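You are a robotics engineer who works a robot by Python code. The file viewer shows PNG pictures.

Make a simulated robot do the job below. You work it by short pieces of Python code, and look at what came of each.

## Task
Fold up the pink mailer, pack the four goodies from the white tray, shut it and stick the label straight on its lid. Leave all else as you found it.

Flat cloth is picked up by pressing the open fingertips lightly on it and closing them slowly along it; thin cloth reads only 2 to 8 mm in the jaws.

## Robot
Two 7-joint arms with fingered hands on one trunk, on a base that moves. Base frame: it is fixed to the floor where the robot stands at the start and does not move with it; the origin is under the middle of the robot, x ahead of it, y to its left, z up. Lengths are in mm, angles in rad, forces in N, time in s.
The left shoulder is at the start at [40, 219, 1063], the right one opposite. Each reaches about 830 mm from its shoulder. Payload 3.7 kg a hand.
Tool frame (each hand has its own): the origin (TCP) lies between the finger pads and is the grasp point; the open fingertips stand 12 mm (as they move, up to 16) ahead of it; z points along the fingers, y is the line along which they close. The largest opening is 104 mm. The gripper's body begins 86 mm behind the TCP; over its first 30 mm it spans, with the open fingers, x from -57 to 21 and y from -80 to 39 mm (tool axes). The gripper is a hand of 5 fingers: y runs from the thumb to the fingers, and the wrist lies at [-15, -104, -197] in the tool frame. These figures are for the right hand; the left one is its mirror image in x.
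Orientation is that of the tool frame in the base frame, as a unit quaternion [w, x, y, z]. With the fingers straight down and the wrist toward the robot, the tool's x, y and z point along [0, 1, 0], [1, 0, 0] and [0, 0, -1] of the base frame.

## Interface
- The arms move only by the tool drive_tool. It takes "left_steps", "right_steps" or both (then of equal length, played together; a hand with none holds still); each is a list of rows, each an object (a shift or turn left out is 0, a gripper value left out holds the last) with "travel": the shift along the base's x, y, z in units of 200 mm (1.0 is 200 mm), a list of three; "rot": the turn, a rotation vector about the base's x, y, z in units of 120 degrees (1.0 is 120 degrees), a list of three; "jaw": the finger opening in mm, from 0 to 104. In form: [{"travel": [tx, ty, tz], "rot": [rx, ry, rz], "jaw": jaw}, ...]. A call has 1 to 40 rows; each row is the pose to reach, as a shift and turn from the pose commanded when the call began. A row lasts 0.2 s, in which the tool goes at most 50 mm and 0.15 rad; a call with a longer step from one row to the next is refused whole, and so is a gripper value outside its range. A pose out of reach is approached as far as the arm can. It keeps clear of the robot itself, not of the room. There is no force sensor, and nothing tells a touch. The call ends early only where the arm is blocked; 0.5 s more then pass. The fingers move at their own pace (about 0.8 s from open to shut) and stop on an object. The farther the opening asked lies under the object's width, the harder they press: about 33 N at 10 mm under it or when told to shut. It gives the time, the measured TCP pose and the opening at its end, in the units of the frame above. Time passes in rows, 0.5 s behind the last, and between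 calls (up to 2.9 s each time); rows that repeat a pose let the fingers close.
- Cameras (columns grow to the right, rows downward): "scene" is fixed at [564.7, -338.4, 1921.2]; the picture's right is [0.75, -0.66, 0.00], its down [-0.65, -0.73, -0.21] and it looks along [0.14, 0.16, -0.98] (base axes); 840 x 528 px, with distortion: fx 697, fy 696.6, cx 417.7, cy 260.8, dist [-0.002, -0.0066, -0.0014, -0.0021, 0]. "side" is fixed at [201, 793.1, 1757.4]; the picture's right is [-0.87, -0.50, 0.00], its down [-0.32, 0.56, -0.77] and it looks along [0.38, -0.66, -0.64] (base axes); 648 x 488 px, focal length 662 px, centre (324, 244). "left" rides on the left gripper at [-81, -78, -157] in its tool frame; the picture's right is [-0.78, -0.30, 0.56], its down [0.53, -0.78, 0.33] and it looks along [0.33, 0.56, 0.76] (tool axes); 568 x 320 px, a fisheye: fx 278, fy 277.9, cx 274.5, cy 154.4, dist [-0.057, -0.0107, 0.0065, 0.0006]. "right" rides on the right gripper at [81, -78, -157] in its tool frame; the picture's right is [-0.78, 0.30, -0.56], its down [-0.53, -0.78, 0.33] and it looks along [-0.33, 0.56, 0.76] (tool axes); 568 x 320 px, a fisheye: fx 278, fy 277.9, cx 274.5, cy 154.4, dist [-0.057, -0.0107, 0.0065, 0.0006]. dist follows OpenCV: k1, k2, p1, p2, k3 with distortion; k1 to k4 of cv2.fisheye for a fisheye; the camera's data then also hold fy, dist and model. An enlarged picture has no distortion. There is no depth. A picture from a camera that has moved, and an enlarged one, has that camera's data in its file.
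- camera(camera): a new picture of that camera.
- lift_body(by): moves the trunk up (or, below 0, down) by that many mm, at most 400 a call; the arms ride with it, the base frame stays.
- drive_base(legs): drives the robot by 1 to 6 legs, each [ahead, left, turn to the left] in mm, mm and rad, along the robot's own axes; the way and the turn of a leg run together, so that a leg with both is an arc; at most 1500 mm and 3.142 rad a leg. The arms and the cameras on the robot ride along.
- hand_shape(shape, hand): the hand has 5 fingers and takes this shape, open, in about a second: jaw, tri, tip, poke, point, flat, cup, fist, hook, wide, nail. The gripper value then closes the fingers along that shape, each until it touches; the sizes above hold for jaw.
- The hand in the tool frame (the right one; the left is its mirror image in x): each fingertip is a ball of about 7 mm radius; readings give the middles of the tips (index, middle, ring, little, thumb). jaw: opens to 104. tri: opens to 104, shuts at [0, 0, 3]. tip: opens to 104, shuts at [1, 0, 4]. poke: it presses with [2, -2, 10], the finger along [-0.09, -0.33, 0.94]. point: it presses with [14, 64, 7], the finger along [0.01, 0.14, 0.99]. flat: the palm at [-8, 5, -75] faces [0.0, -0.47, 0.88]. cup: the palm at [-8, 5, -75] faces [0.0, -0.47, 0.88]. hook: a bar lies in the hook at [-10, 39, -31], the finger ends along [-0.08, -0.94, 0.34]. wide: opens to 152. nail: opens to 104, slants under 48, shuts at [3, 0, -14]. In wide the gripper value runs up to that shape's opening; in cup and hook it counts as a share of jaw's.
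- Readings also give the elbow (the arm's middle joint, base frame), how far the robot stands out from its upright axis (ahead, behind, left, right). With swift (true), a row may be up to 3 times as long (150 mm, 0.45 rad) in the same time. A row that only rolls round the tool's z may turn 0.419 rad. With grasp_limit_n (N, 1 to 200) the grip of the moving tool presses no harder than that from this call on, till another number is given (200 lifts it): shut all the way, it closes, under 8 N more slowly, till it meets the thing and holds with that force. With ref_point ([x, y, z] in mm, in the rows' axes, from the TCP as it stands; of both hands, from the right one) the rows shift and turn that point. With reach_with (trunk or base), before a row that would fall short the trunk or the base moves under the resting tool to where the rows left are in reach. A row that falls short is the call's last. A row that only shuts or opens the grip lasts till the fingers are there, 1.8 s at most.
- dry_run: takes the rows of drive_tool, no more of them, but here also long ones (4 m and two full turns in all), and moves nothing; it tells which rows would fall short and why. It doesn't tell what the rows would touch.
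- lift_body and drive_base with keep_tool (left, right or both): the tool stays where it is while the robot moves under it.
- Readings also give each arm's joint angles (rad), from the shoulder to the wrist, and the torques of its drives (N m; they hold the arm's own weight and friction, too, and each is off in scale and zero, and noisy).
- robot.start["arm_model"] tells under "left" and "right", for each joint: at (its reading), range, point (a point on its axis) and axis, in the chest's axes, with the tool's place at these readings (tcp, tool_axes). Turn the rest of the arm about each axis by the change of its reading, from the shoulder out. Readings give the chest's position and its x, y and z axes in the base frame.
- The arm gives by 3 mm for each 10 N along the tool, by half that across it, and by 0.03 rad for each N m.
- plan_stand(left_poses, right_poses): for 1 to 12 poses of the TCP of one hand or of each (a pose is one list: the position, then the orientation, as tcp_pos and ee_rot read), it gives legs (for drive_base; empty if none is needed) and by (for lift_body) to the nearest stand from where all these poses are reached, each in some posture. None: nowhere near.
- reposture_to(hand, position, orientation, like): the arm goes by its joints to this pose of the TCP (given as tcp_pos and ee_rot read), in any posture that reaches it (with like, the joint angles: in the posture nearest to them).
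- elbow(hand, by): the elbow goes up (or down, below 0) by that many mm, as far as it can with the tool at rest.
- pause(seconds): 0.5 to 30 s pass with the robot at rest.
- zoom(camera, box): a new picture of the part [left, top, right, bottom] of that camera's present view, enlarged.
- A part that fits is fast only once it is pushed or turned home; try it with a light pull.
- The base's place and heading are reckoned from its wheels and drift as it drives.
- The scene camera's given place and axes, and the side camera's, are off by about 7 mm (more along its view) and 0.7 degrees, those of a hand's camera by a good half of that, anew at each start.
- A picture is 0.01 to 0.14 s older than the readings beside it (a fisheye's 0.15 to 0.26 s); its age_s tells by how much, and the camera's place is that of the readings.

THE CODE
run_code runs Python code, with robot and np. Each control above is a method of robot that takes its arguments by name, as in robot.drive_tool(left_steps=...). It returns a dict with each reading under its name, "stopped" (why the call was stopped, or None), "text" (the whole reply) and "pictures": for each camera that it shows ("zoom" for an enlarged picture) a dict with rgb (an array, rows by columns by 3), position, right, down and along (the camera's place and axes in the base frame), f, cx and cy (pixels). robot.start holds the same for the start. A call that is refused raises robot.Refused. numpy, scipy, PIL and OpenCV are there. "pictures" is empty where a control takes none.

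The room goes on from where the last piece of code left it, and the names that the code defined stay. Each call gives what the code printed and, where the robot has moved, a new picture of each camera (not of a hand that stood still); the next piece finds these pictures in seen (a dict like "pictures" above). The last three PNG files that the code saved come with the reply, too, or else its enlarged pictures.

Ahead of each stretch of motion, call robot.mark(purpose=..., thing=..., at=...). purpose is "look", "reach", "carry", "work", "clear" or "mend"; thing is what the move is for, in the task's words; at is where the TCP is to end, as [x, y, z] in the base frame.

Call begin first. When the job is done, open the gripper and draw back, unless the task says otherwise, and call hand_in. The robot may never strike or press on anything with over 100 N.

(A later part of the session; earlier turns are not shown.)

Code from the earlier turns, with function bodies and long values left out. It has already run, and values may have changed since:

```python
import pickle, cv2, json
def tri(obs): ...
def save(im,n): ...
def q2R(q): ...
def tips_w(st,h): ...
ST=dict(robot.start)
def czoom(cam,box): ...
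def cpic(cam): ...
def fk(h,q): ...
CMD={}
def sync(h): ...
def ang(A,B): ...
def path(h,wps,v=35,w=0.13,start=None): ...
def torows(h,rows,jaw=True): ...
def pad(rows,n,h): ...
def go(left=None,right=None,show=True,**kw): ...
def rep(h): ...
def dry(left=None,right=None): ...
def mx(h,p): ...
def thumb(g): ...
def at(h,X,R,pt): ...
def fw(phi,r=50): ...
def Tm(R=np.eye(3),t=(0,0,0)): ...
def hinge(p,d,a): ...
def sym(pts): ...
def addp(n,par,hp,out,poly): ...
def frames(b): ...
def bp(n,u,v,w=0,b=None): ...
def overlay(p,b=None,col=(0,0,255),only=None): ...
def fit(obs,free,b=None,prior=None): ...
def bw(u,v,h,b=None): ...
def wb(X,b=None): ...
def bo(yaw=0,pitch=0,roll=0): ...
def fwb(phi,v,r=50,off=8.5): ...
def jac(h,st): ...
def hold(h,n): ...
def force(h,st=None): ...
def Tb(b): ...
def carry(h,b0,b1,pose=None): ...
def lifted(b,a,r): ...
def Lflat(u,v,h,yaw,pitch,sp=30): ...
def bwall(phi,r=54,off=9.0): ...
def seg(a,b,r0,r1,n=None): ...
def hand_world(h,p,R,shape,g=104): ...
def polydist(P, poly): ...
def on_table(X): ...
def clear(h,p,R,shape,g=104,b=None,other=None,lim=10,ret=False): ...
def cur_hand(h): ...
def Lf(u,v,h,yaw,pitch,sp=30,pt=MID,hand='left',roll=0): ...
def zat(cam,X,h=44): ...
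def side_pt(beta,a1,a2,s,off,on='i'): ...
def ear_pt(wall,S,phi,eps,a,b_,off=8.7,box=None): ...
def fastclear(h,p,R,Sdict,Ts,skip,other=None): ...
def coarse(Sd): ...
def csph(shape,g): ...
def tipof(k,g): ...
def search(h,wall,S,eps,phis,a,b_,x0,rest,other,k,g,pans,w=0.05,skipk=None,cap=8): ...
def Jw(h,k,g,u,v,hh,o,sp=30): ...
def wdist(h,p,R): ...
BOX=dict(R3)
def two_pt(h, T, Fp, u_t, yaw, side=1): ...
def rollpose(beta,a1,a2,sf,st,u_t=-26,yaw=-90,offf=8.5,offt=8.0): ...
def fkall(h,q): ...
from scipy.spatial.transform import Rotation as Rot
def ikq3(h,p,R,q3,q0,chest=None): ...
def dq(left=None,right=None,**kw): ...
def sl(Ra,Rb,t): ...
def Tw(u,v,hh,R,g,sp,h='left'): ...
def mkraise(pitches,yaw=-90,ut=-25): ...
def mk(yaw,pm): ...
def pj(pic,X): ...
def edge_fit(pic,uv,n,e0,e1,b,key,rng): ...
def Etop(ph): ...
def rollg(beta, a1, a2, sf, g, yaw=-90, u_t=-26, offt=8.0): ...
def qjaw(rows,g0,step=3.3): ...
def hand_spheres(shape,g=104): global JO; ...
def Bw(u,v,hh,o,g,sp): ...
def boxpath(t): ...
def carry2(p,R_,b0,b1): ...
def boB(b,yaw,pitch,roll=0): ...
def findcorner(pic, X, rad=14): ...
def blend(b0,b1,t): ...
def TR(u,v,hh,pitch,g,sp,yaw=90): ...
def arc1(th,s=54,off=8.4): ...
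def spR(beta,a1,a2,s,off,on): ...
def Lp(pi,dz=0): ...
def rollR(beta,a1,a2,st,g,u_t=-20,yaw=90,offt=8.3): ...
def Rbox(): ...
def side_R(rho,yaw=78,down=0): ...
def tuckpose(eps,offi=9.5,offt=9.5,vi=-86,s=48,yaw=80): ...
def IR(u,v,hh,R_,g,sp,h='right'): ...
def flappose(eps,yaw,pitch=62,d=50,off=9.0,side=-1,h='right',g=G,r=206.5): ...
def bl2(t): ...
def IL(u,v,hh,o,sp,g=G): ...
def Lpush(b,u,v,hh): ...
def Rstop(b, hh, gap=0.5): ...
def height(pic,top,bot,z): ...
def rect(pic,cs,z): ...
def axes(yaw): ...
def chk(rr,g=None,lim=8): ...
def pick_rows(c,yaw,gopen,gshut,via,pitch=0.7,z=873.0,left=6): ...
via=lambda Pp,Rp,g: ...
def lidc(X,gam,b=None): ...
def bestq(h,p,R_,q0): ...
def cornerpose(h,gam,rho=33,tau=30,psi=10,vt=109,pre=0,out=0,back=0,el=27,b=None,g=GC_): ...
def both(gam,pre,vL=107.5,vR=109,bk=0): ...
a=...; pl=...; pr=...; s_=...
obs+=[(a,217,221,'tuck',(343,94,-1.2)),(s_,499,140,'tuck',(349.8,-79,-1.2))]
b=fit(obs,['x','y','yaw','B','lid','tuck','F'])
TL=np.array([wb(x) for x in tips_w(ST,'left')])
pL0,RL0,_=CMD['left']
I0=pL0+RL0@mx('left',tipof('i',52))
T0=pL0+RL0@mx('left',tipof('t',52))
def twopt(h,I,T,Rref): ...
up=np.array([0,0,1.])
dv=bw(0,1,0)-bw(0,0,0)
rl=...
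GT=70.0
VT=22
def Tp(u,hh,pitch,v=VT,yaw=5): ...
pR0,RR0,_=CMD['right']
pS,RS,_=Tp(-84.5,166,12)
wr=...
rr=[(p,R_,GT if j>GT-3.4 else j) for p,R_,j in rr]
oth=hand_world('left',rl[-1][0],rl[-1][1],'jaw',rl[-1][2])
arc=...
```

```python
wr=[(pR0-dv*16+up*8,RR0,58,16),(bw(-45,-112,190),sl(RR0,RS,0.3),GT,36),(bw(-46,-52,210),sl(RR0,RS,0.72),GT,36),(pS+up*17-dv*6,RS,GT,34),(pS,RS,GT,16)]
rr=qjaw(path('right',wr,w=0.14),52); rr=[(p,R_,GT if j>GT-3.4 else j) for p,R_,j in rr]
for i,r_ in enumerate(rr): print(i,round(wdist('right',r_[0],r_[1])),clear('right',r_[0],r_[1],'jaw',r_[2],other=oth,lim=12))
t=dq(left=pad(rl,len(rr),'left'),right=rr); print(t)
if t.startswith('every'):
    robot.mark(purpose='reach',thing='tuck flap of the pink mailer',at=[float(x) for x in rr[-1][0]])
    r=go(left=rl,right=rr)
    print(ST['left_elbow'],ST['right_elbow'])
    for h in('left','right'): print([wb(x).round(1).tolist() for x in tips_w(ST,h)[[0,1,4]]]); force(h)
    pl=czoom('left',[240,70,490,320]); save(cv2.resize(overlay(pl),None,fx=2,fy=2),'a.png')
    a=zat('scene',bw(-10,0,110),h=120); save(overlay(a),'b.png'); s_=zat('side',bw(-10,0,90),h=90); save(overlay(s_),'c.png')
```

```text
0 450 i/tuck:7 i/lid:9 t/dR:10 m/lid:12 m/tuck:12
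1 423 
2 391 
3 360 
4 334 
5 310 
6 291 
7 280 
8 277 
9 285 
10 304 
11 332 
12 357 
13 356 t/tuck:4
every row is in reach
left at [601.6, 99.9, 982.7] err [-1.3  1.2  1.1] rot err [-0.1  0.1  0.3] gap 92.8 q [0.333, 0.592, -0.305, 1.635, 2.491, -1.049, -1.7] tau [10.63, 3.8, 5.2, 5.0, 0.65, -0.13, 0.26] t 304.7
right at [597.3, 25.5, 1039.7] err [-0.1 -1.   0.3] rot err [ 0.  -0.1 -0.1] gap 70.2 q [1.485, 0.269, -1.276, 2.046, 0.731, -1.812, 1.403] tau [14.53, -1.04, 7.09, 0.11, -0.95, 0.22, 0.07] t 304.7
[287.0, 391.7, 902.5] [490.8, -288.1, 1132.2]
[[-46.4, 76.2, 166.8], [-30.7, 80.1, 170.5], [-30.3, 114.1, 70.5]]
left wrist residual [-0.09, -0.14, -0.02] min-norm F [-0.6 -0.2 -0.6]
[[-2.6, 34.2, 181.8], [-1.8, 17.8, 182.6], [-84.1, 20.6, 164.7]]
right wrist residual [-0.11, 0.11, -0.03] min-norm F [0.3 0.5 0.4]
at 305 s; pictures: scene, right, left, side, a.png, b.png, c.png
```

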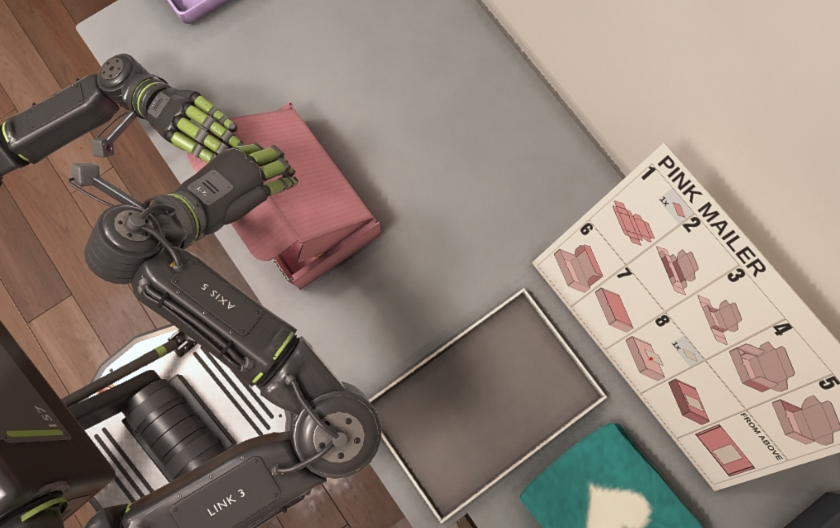

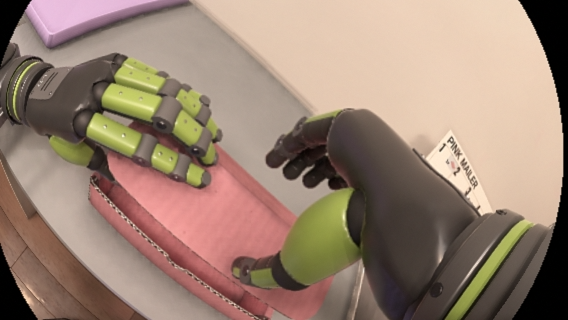

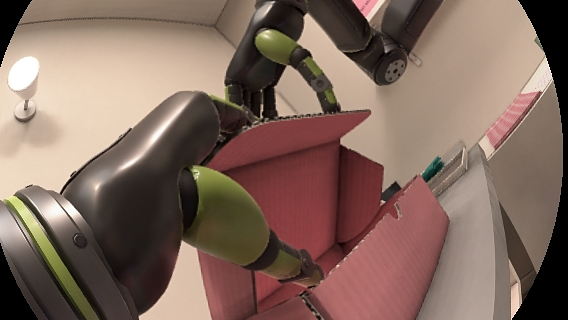

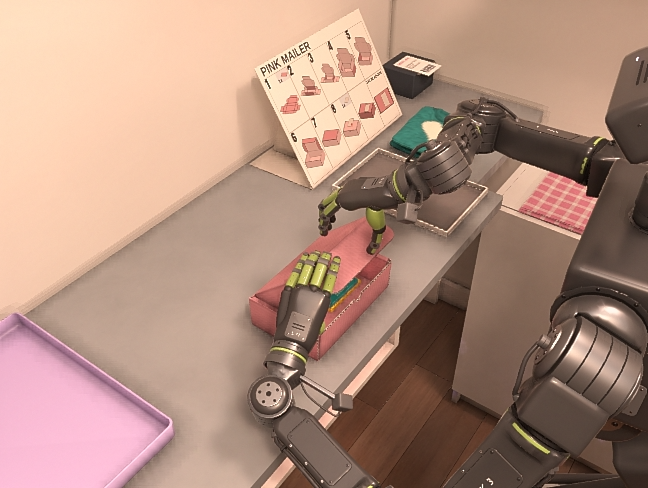

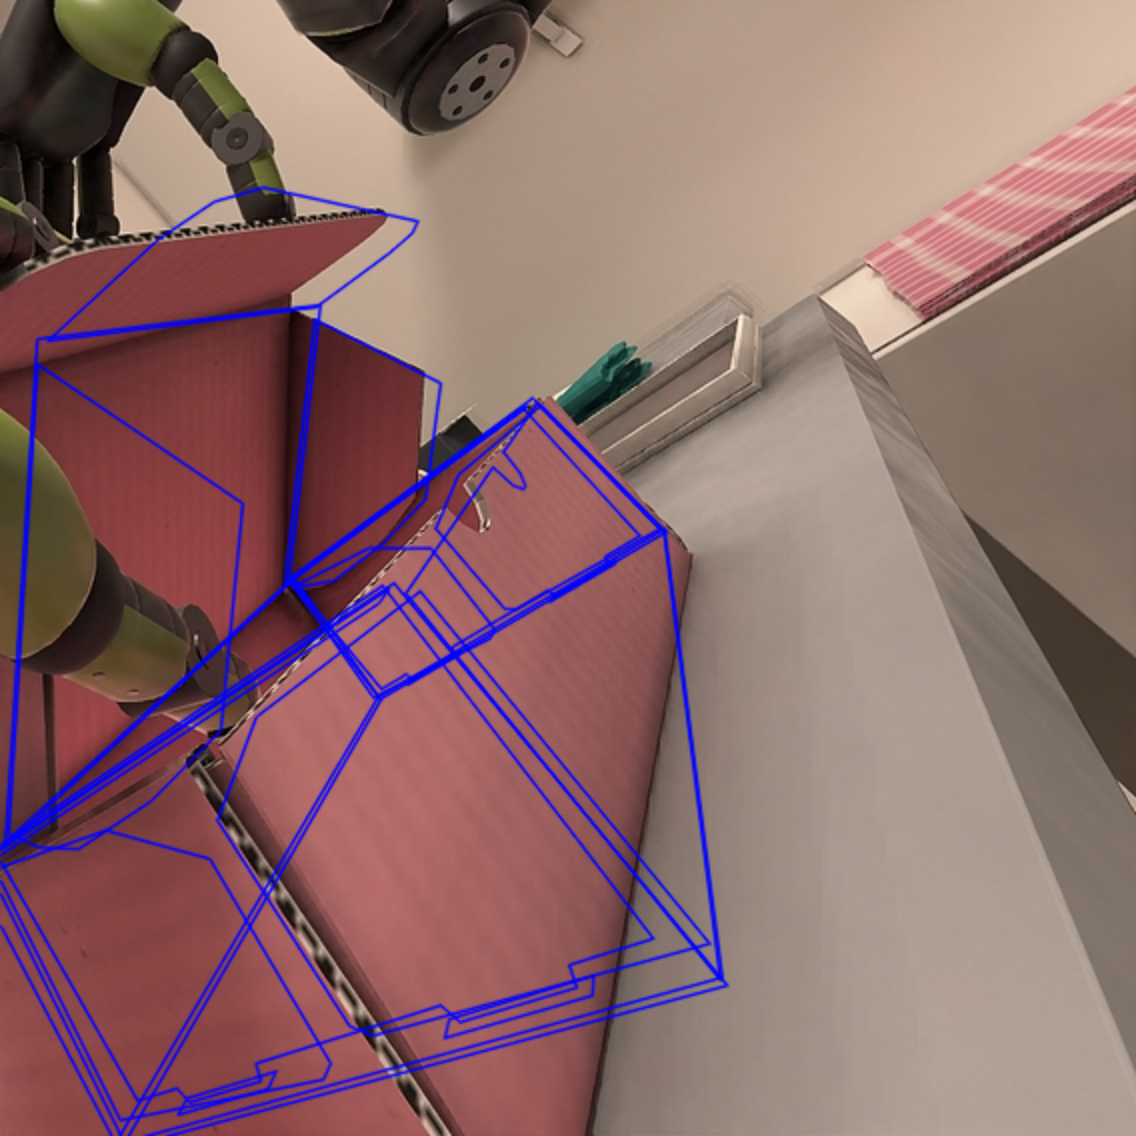

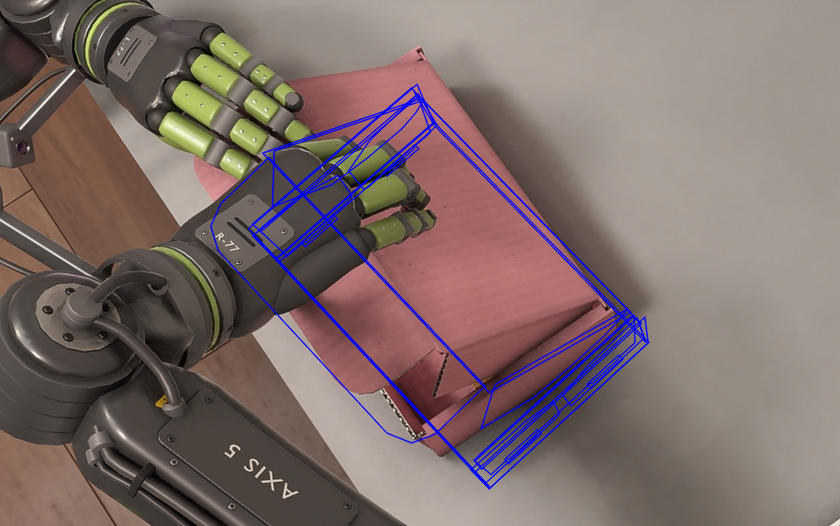

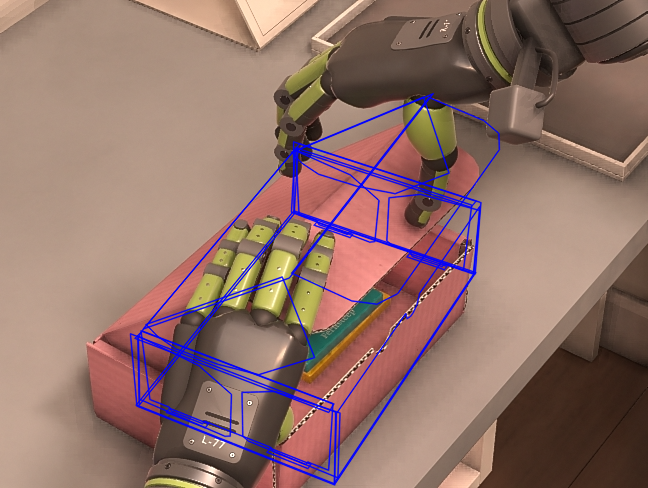

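```python
pr=cpic('right'); plf=cpic('left')
obs=[(a,421,48,'B',(144.5,113.5,-1.2)),(a,612,340,'base',(76,-118.4,-1.2)),(a,442,456,'base',(-76,-118.4,-1.2)),(a,443,351,'lid',(287.7,-105,-1.2)),(s_,86,343,'oL',(76,185,-2)),(s_,96,419,'base',(76,118.4,-1.2)),(s_,468,243,'F',(-142.4,-113.5,-1.2)),
(pl,195/2,762/2,'F',(-142.4,113.5,-1.2)),(pl,540/2,401/2,'F',(-142.4,-113.5,-1.2)),(pl,692/2,553/2,'base',(-76,-115,-1.2)),(pl,291/2,292/2,'lid',(287.7,-105,-1.2)),(pl,386/2,212/2,'tuck',(349.8,-79,-1.2)),(pl,424/2,372/2,'dR',(260,-164,-1.2)),(a,435,400,'dR',(260,-164,-1.2))]
b0=dict(BOX); b0.update(y=35,yaw=-8)
b=fit(obs,['x','y','yaw','B','lid','tuck','F','dR'],b=b0)
BOXold=dict(BOX); BOX.update(b)
for h in('left','right'): print([wb(x).round(1).tolist() for x in tips_w(ST,h)[[0,1,4]]]); print(clear(h,np.array(ST[h+'_tcp_pos']),q2R(ST[h+'_ee_rot']),'jaw',CMD[h][2],lim=10))
print('hinge',wb(bp('lid',144.5,0,-1.2)),'fold',wb(bp('lid',287.7,0,-1.2)))
p2=czoom('left',[170,140,350,320]); save(np.hstack([p2['rgb'],overlay(p2)]),'a.png')
p3=czoom('right',[60,100,280,320]); save(np.hstack([p3['rgb'],overlay(p3)]),'b.png')
save(overlay(a),'c.png')
```

```text
{'x': np.float64(645.4), 'y': np.float64(33.7), 'yaw': np.float64(-6.2), 'B': np.float64(91.3), 'lid': np.float64(46.5), 'tuck': np.float64(53.5), 'F': np.float64(92.5), 'dR': np.float64(84.5)} res [1.3 4.3 3.3 0.5 0.1 2.7 1.7 3.  2.1 3.1 1.  0.6 1.8 1.6]
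[[-56.8, 37.4, 166.8], [-41.8, 43.5, 170.5], [-46.3, 77.2, 70.5]]
m/tuck:0 i/tuck:0 m/lid:3 r/lid:4 r/tuck:4 t/sL:6 t/iL:6 t/dL:6 l/lid:8 l/tuck:8 t/oL:10
[[-7.5, 2.1, 181.8], [-4.3, -14.0, 182.6], [-86.2, -23.0, 164.7]]
t/tuck:5
hinge [74.3  0.  67.2] fold [-31.7   0.  163.3]
at 305 s; pictures: a.png, b.png, c.png
```

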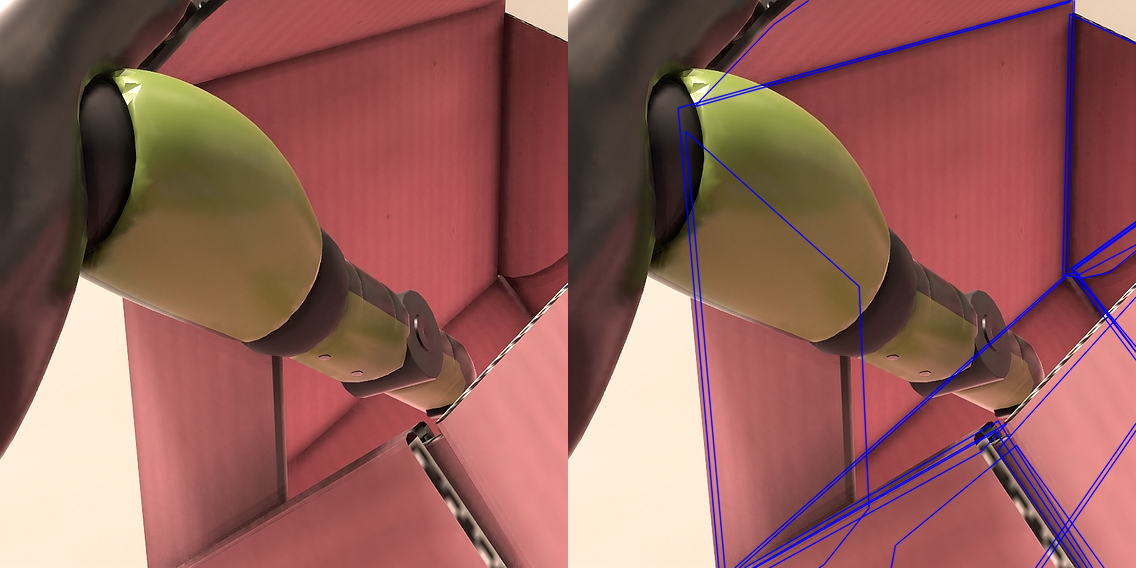

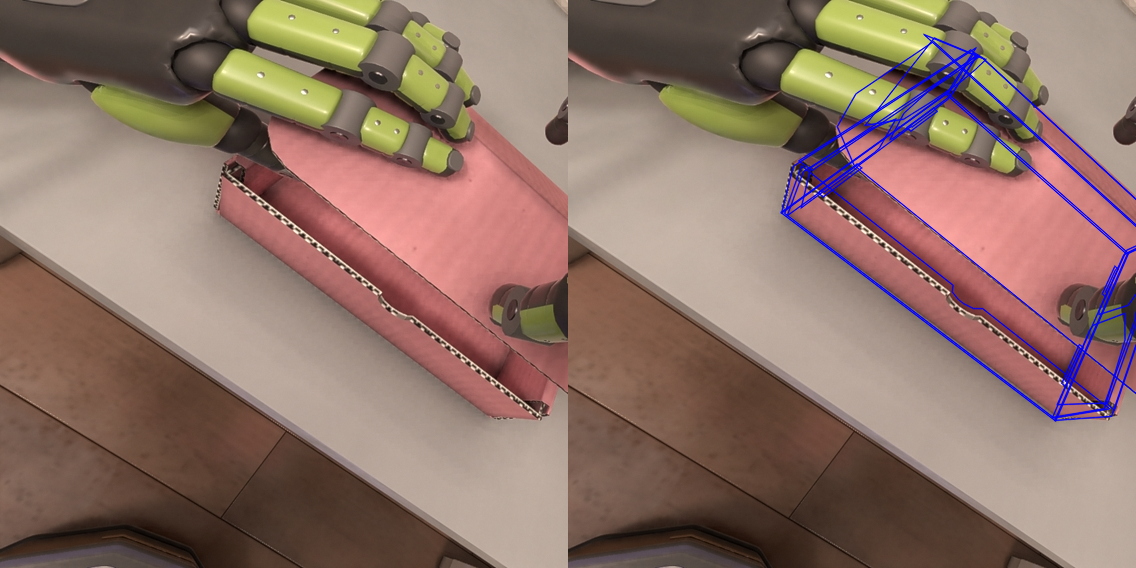

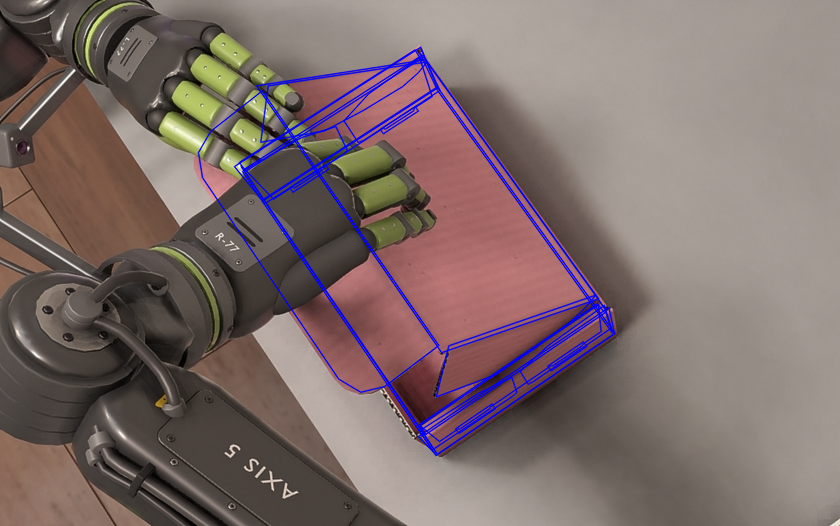

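```python
BOX.update(F=90,dL=87,dR=86,tuck=51)
dv=bw(0,1,0)-bw(0,0,0); du=bw(1,0,0)-bw(0,0,0)
_,RL1,gL=CMD['left']; print(wb(CMD['left'][0]+RL1@mx('left',tipof('t',gL))))
def Tl(u,v,hh): return at('left',bw(u,v,hh),RL1,tipof('t',gL)),RL1,gL
rl=[Tl(-48,84,74),Tl(-49,96,79),Tl(-50,108,80),Tl(-50,112,77),Tl(-50,112,69)]
for l in rl: print(clear('left',l[0],l[1],'jaw',gL,lim=6))
oth=hand_world('left',rl[-1][0],rl[-1][1],'jaw',gL)
VT=24
def Tp(u,hh,pitch,v=None,yaw=10): R_=bo(yaw,pitch); return at('right',bw(u,VT if v is None else v,hh),R_,tipof('t',GT)),R_,GT
rr=[Tp(-85,172,12,-21,12.5),Tp(-84,178,12,-12,12),Tp(-82,178,12,4,11),Tp(-80,176,12,18),Tp(-79,170,12)]
for l,r_ in zip(rl,rr): print(round(wdist('right',r_[0],r_[1])),clear('right',r_[0],r_[1],'jaw',GT,other=hand_world('left',l[0],l[1],'jaw',gL),lim=22))
t=dq(left=rl,right=rr); print(t)
```

```text
[-45.9  76.7  69. ]
i/tuck:3 m/tuck:4 t/dL:4
t/dL:3
t/sL:3 t/iL:3 t/oL:5 t/dL:5
t/sL:0 t/oL:1 t/iL:1
t/sL:-8 t/oL:-6 t/iL:-5 t/eFL:-2 i/tuck:-2 m/tuck:-1 r/tuck:2 r/lid:2 m/lid:5
358 t/tuck:8
366 t/tuck:14
380 t/tuck:13
391 t/tuck:11
396 t/tuck:5
every row is in reach
at 305 s; pictures: scene, side
```

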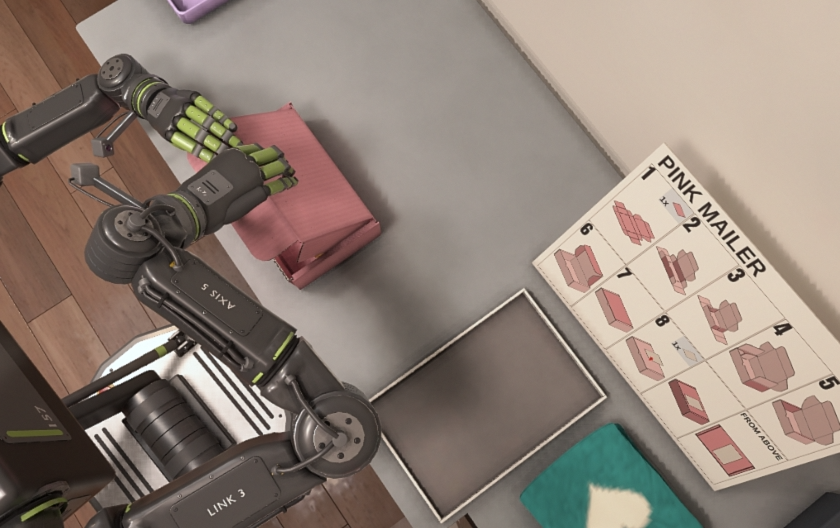

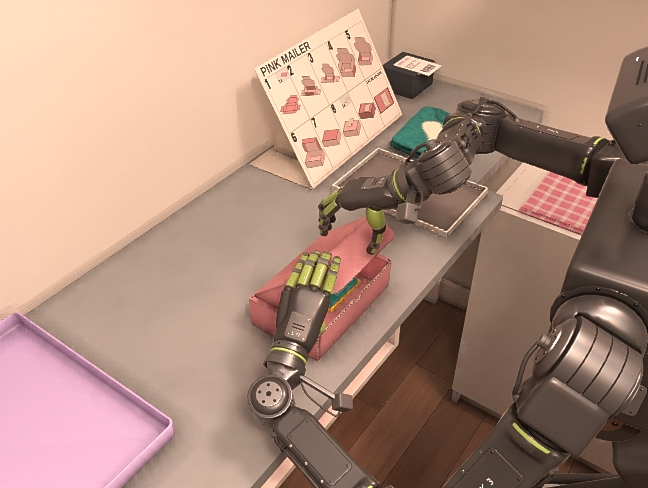

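```python
robot.mark(purpose='mend',thing='pink mailer (pin its left wall after it slid)',at=[float(x) for x in rl[-1][0]])
r=go(left=rl,right=rr)
for h in('left','right'): print([wb(x).round(1).tolist() for x in tips_w(ST,h)[[0,1,4]]]); force(h)
pl=czoom('left',[190,70,440,320]); save(cv2.resize(overlay(pl),None,fx=2,fy=2),'a.png')
a=zat('scene',bw(-10,0,110),h=120); save(overlay(a),'b.png'); p3=czoom('right',[60,100,280,320]); save(np.hstack([p3['rgb'],overlay(p3)]),'c.png')
```

```text
left at [600.2, 135.5, 985.6] err [-2.5  1.3  4. ] rot err [-0.1 -0.   0.4] gap 92.7 q [0.309, 0.606, -0.201, 1.606, 2.482, -1.147, -1.655] tau [8.14, 4.84, 3.26, 3.66, -0.49, 0.15, 0.17] t 306.2
right at [611.1, 70.1, 1042.5] err [ 0.8  1.3 -0.9] rot err [-0.1 -0.   0.2] gap 70.6 q [1.616, 0.136, -1.395, 1.869, 0.796, -1.752, 1.515] tau [14.75, -0.46, 7.03, -0.22, -0.95, 0.17, 0.07] t 306.2
[[-62.9, 71.6, 172.4], [-47.3, 78.4, 174.1], [-51.7, 109.6, 77.0]]
left wrist residual [-1.27, 0.09, -0.11] min-norm F [ 1.2 -0.7 -5.9]
[[2.1, 45.9, 184.5], [4.5, 29.7, 185.3], [-78.7, 25.3, 168.3]]
right wrist residual [-0.09, 0.14, -0.03] min-norm F [0.2 0.6 0.3]
at 306 s; pictures: scene, right, left, side, a.png, b.png, c.png
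```

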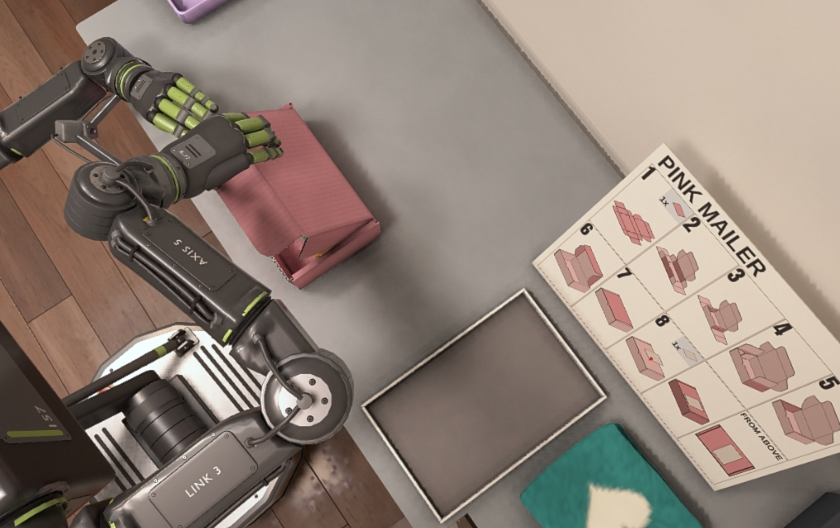

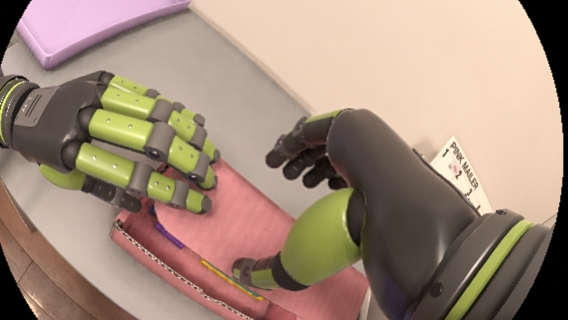

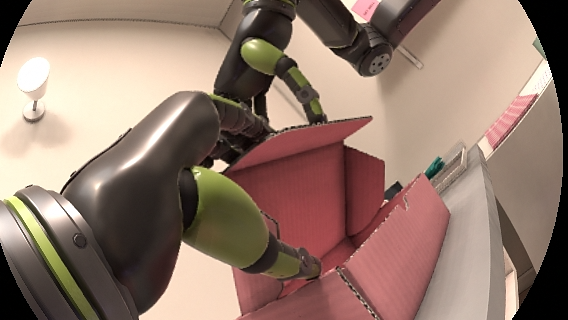

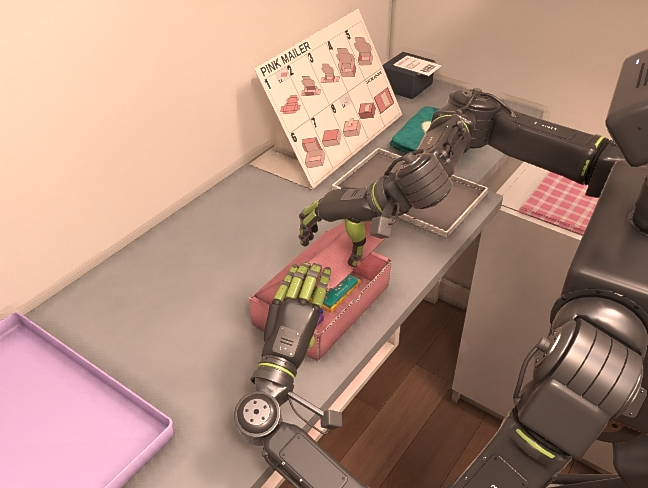

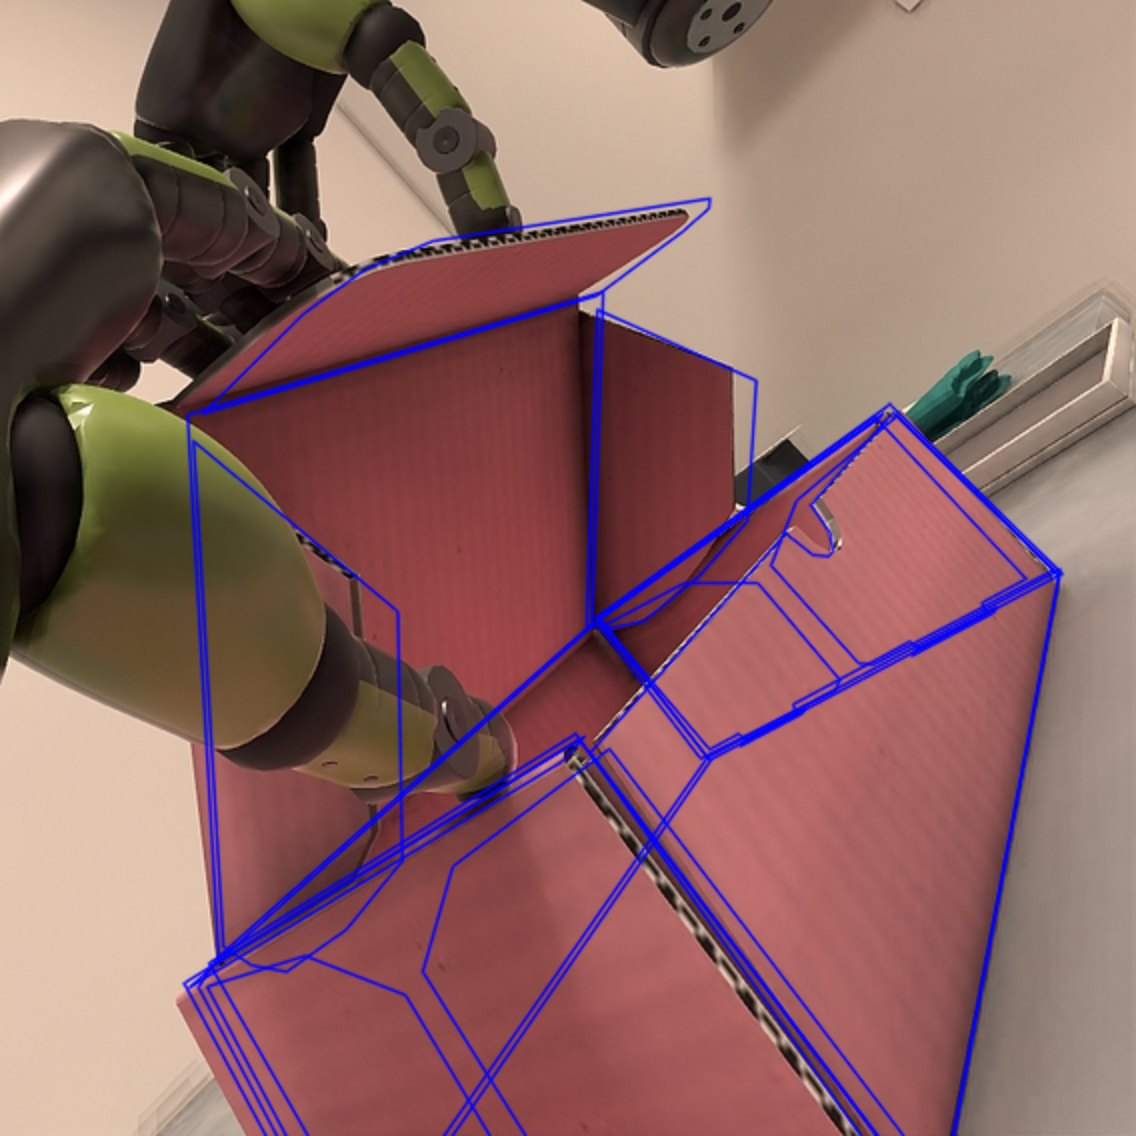

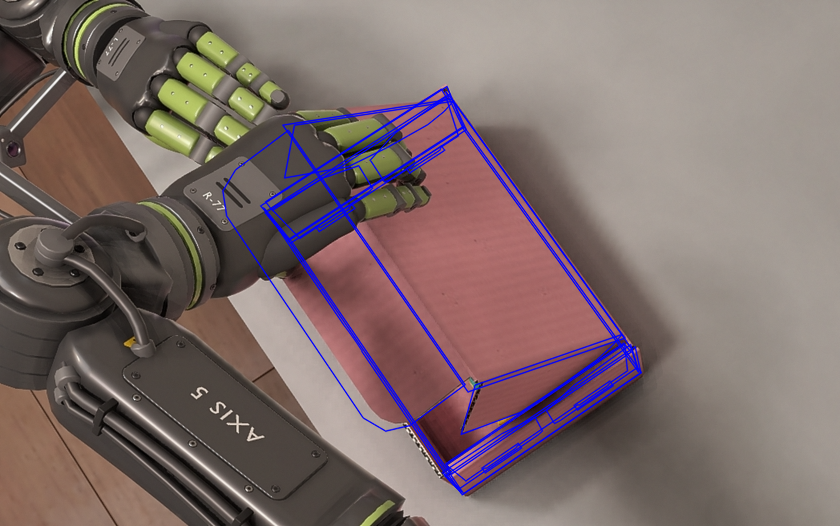

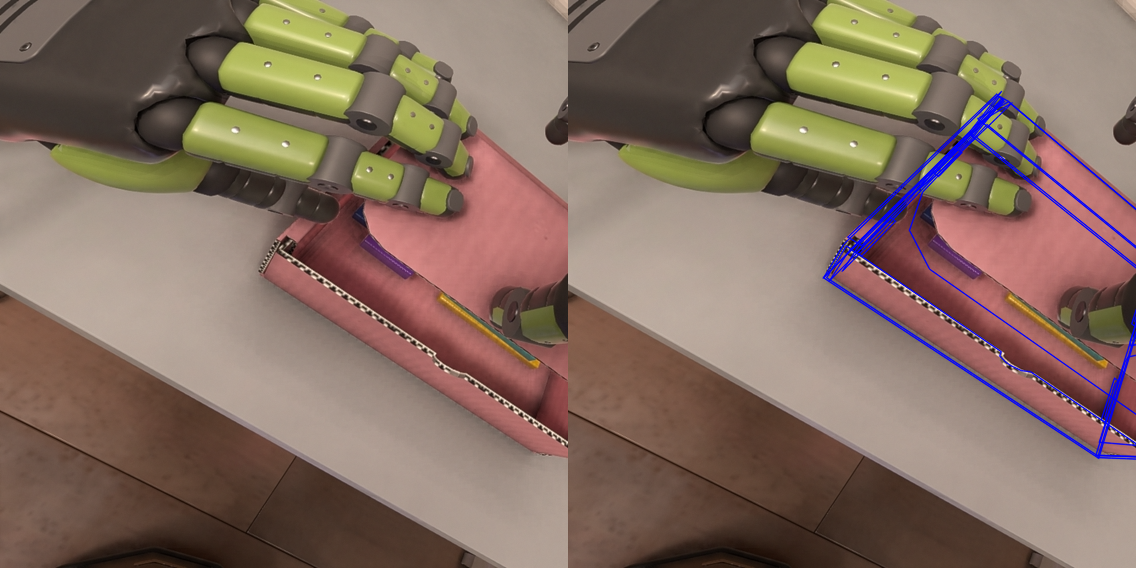

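```python
obs=[(pl,577/2,294/2,'lid',(287.7,-105,-1.2)),(pl,686/2,212/2,'tuck',(349.8,-79,-1.2)),(pl,733/2,369/2,'dR',(260,-164,-1.2)),(pl,356/2,575/2,'dL',(260,164,-1.2)),(pl,375/2,845/2,'dL',(206.5,164,-1.2)),(a,478,382,'lid',(287.7,-105,-1.2)),(a,466,430,'dR',(260,-164,-1.2)),(p3,358,213,'tuck',(343,94,-1.2)),(p3,374,245,'tuck',(349.8,79,-1.2)),(a,447,91,'B',(144.5,113.5,-1.2)),(pl,572/2,757/2,'F',(-142.4,113.5,-1.2)),(pl,886/2,412/2,'F',(-142.4,-113.5,-1.2)),(p3,280,245,'F',(-142.4,113.5,-1.2))]
b=fit(obs,['B','lid','tuck','F','dR','dL']); BOX.update(b)
print('hinge',wb(bp('lid',144.5,0,-1.2)),'fold',wb(bp('lid',287.7,0,-1.2)),'tip',wb(bp('tuck',349.8,0,-1.2)),'front top',wb(bp('F',-142.4,50,0)))
save(cv2.resize(overlay(pl),None,fx=2,fy=2),'a.png')
def thumb_on_tuck(gam,t,s,uh):
    F_=np.array([uh-143*np.sin(np.radians(gam)),67.2+143*np.cos(np.radians(gam))]); a_=np.radians(gam+t); d=np.array([-np.sin(a_),np.cos(a_)]); n=np.array([np.cos(a_),np.sin(a_)])
    return F_+s*d+8.0*n, F_+62*d
for x in[(44,58,48,75),(44,70,48,75),(45,82,47,76),(47,92,46,77),(50,99,45,77),(55,100,45,77),(60,100,44,77),(64,100,43,77),(67,98,38,77)]: print(x,*[y.round(1) for y in thumb_on_tuck(*x)])
```

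```text
{'B': np.float64(90.5), 'lid': np.float64(43.6), 'tuck': np.float64(60.3), 'F': np.float64(92.4), 'dR': np.float64(85.3), 'dL': np.float64(86.4)} res [1.2 0.1 0.7 2.2 0.8 1.1 0.9 0.9 1.9 2.1 1.7 1.1 1. ]
hinge [75.4 -0.  67.2] fold [-24.1  -0.  170. ] tip [-84.2   0.  154.6] front top [-72.  50.  65.]
(44, 58, 48, 75) [-73.  167.9] [-85.  157.2]
(44, 70, 48, 75) [-71.4 157.9] [-81.  144.8]
(45, 82, 47, 76) [-67.5 146.4] [-74.6 131. ]
(47, 92, 46, 77) [-63.8 135.3] [-68.3 117.9]
(50, 99, 45, 77) [-62.6 124.7] [-64.5 106. ]
(55, 100, 45, 77) [-66.4 111.8] [-66.3  93. ]
(60, 100, 44, 77) [-69.4 100.1] [-68.   80.4]
(64, 100, 43, 77) [-71.1  90.8] [-68.6  70.3]
(67, 98, 38, 77) [-72.2  88.4] [-70.7  63.2]
at 306 s; pictures: a.png
```

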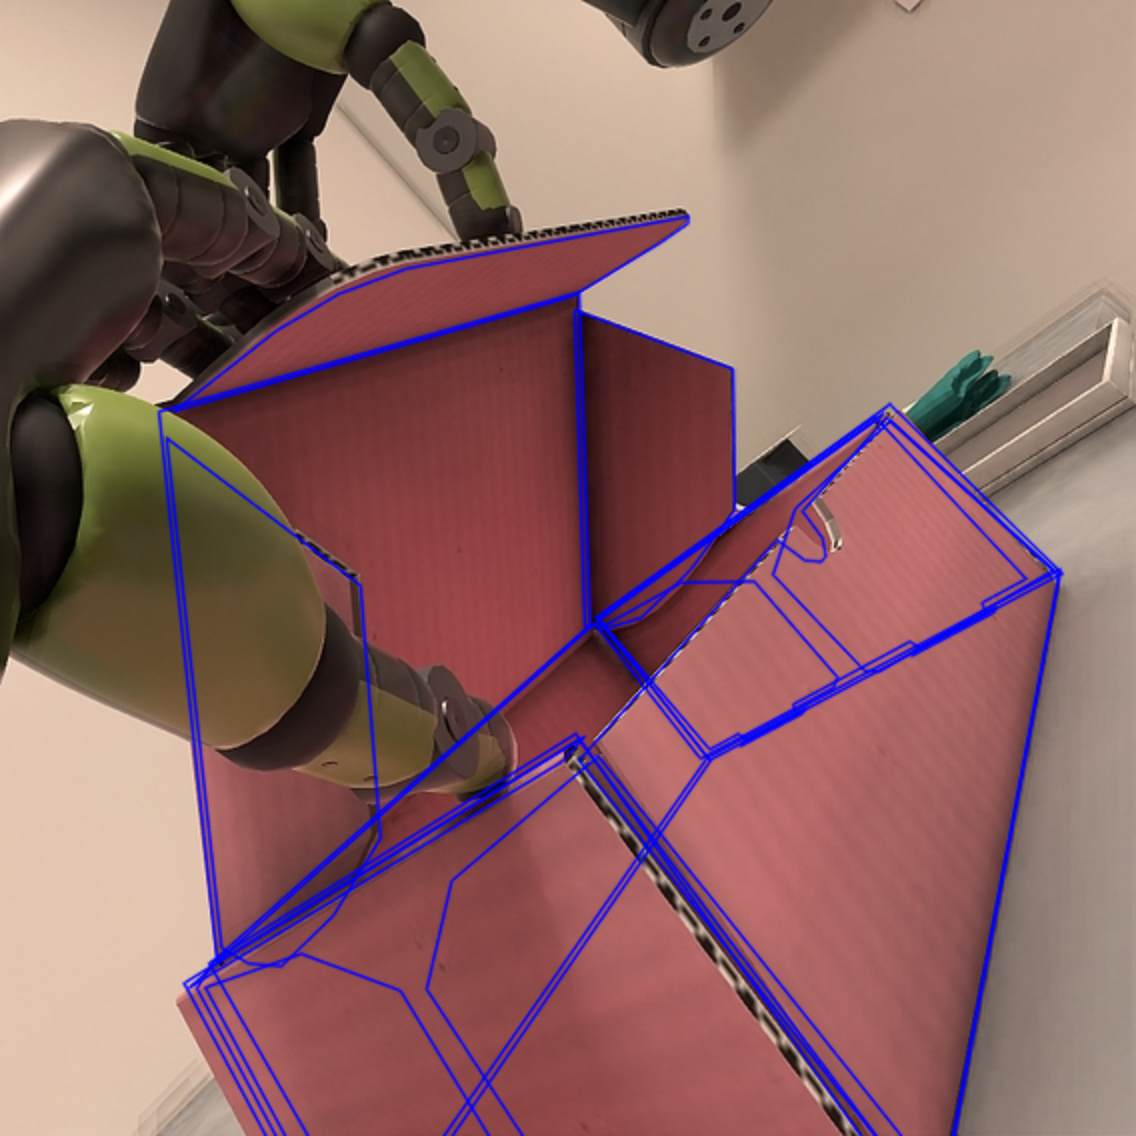

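```python
arcA=[(-73.5,164),(-71,156),(-67.5,146),(-64,135),(-62,125),(-63,116),(-64.5,109)]
rr=[Tp(u,hh,12) for u,hh in arcA]
oth=cur_hand('left')
for r_ in rr: print([x for x in clear('right',r_[0],r_[1],'jaw',GT,other=oth,ret=True) if 'other' in x[2]][0])
t=dq(right=rr); print(t)
if t.startswith('every'):
    robot.mark(purpose='work',thing='tuck flap of the pink mailer',at=[float(x) for x in rr[-1][0]])
    r=go(right=rr)
    for h in('left','right'): print([wb(x).round(1).tolist() for x in tips_w(ST,h)[[0,1,4]]])
    force('right')
    BOX.update(lid=55,tuck=100,B=89)
    pl=czoom('left',[190,70,440,320]); save(cv2.resize(overlay(pl),None,fx=2,fy=2),'a.png')
    a=zat('scene',bw(-10,0,90),h=120); save(overlay(a),'b.png'); p3=czoom('right',[60,100,280,320]); save(np.hstack([p3['rgb'],overlay(p3)]),'c.png')
```

```text
(np.float64(35.216601729631634), 't', 'other i')
(np.float64(34.73344356730746), 't', 'other i')
(np.float64(34.02918175873853), 't', 'other i')
(np.float64(33.41986616343155), 't', 'other i')
(np.float64(31.265651775644418), 'thenar', 'other i')
(np.float64(29.127885122096163), 'thenar', 'other i')
(np.float64(28.653335840705747), 'thenar', 'other i')
every row is in reach
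right at [622.2, 66.9, 982.3] err [-2.5 -0.3 -0.1] rot err [-0.1  0.1 -0. ] gap 68.8 q [1.527, 0.157, -1.499, 1.852, 0.693, -1.658, 1.55] tau [14.35, 0.44, 6.74, -0.6, -0.98, -0.33, -0.05] t 308.1
[[-62.5, 69.6, 173.9], [-46.3, 75.3, 176.3], [-51.4, 108.2, 76.7]]
[[13.6, 43.8, 124.2], [15.9, 27.5, 125.0], [-67.6, 24.3, 107.7]]
right wrist residual [-0.11, -0.34, -0.15] min-norm F [ 0.6 -1.5  0.2]
at 308 s; pictures: scene, right, side, a.png, b.png, c.png
```

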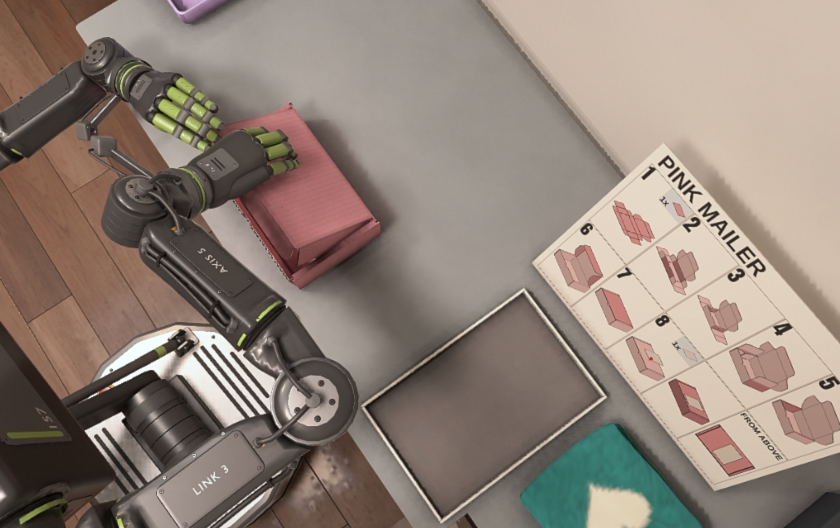

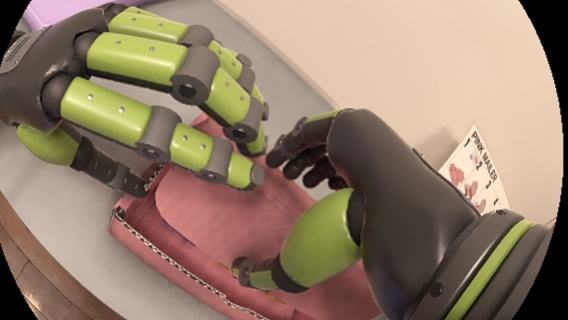

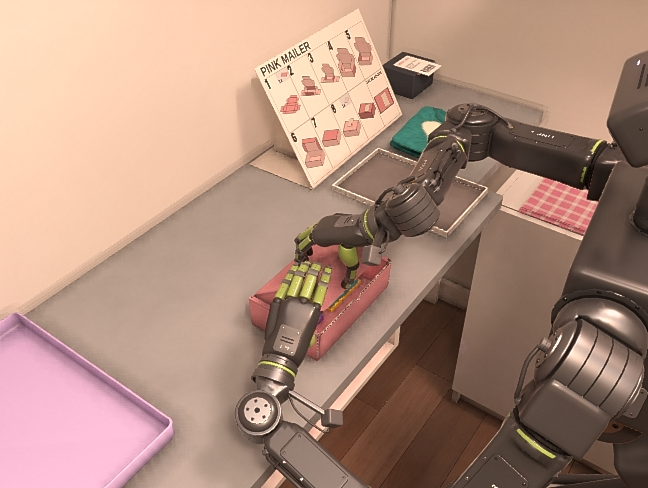

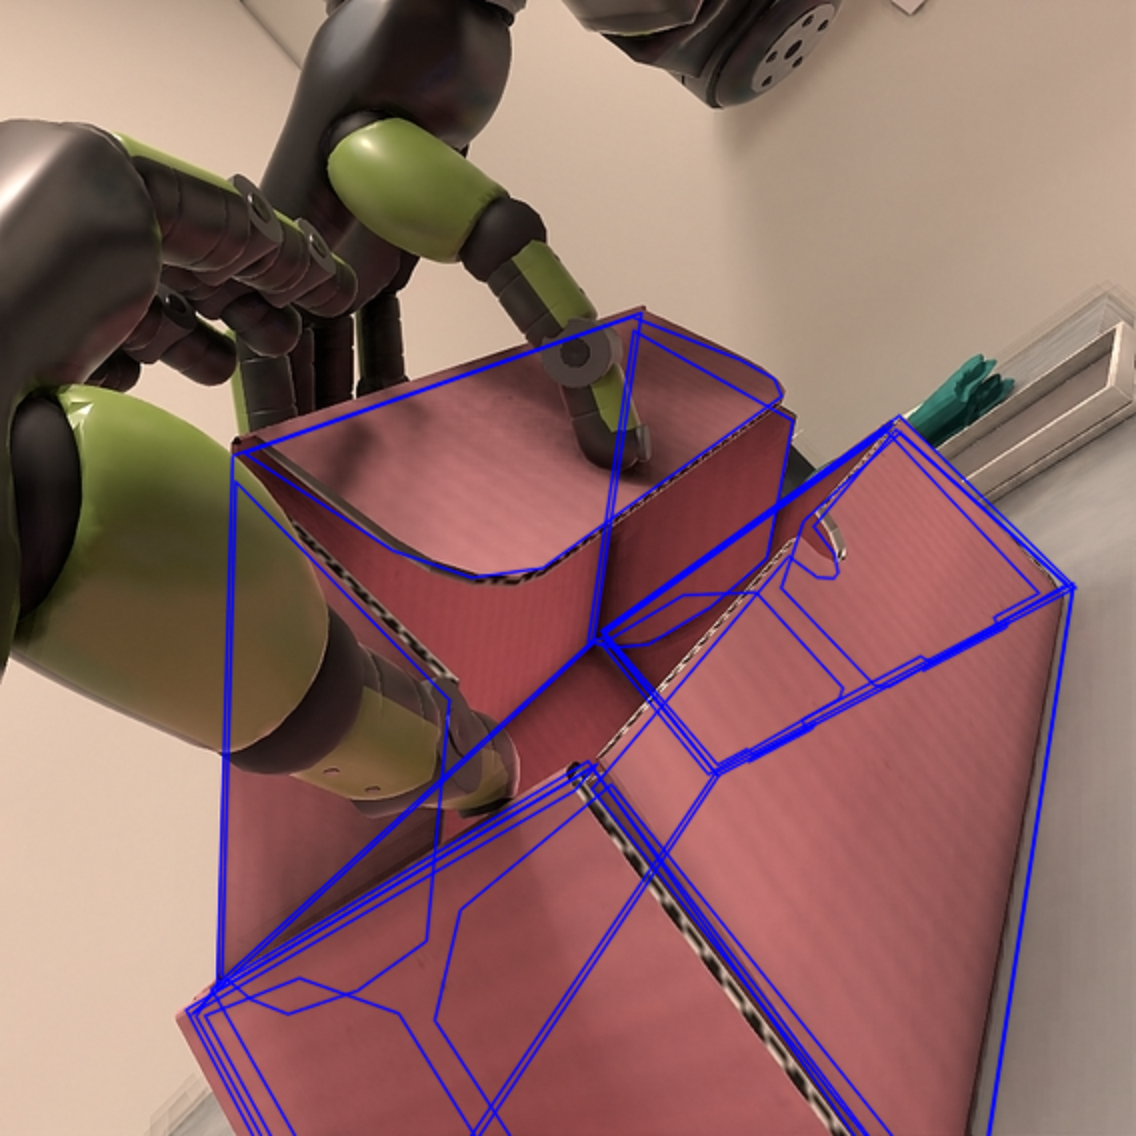

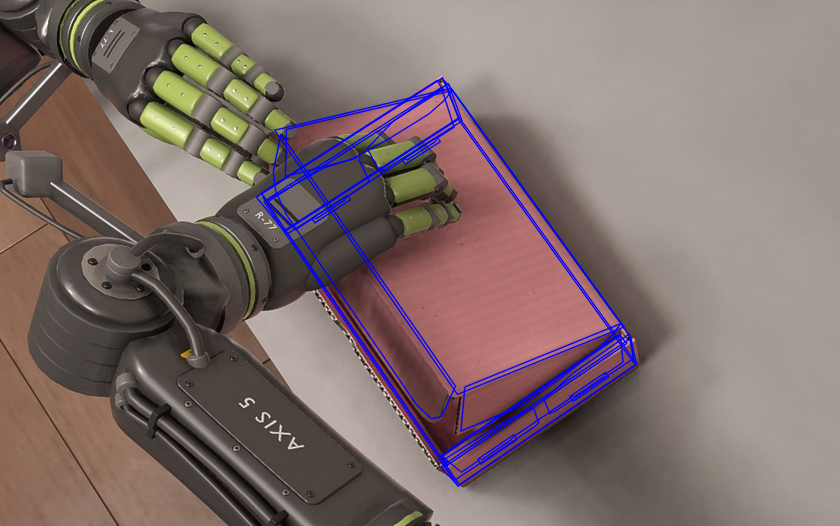

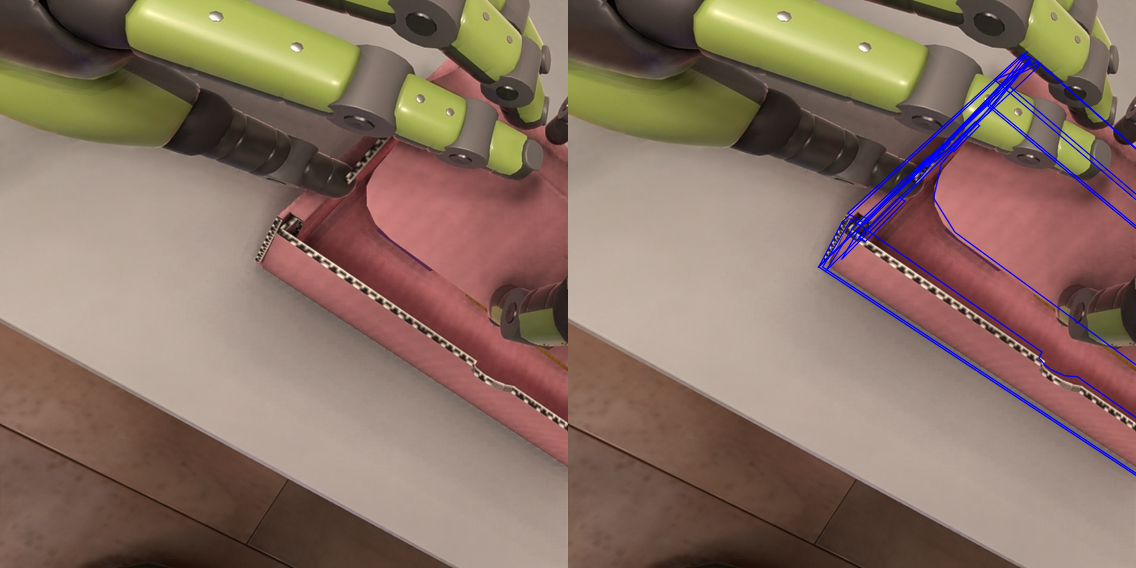

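```python
rl=[Tl(-55,114.5,68.5),Tl(-60,116,68)]
rr=[Tp(-64,106,12),Tp(-64,100,12),Tp(-64,94,12),Tp(-64.5,89,11.5),Tp(-65.5,86,9.5)]
t=dq(left=pad(rl,5,'left'),right=rr); print(t)
if t.startswith('every'):
    robot.mark(purpose='work',thing='lid and tuck flap of the pink mailer',at=[float(x) for x in rr[-1][0]])
    r=go(left=rl,right=rr)
    for h in('left','right'): print([wb(x).round(1).tolist() for x in tips_w(ST,h)[[0,1,4]]])
    force('right'); force('left')
    BOX.update(lid=68,tuck=102,B=89)
    pl=czoom('left',[190,70,440,320]); save(cv2.resize(overlay(pl),None,fx=2,fy=2),'a.png')
    a=zat('scene',bw(-10,0,70),h=120); save(overlay(a),'b.png'); p3=czoom('right',[60,100,280,320]); save(np.hstack([p3['rgb'],overlay(p3)]),'c.png')
```

```text
every row is in reach
left at [592.6, 138.6, 988.5] err [-0.6 -0.7  7.9] rot err [-0.5 -1.1  0.3] gap 92.1 q [0.284, 0.613, -0.175, 1.628, 2.496, -1.157, -1.665] tau [3.88, 7.11, 1.39, 1.7, -1.6, -1.21, 0.79] t 309.6
right at [623.8, 68.1, 961.6] err [-0.3  0.7  4. ] rot err [ 0.1 -0.8 -0.1] gap 71.5 q [1.487, 0.154, -1.517, 1.829, 0.674, -1.635, 1.548] tau [11.99, -0.61, 4.74, -0.24, -0.07, 0.02, 0.08] t 309.6
[[-71.6, 74.4, 174.0], [-55.4, 80.2, 176.6], [-56.8, 114.5, 76.9]]
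[[15.2, 45.1, 102.4], [20.2, 28.7, 104.1], [-68.5, 24.7, 88.3]]
right wrist residual [0.78, 0.01, -0.02] min-norm F [-2.7 -0.1 -2.2]
left wrist residual [-2.38, -1.27, 0.51] min-norm F [ -3.9  -2.7 -12.2]
at 310 s; pictures: scene, right, left, side, a.png, b.png, c.png
```

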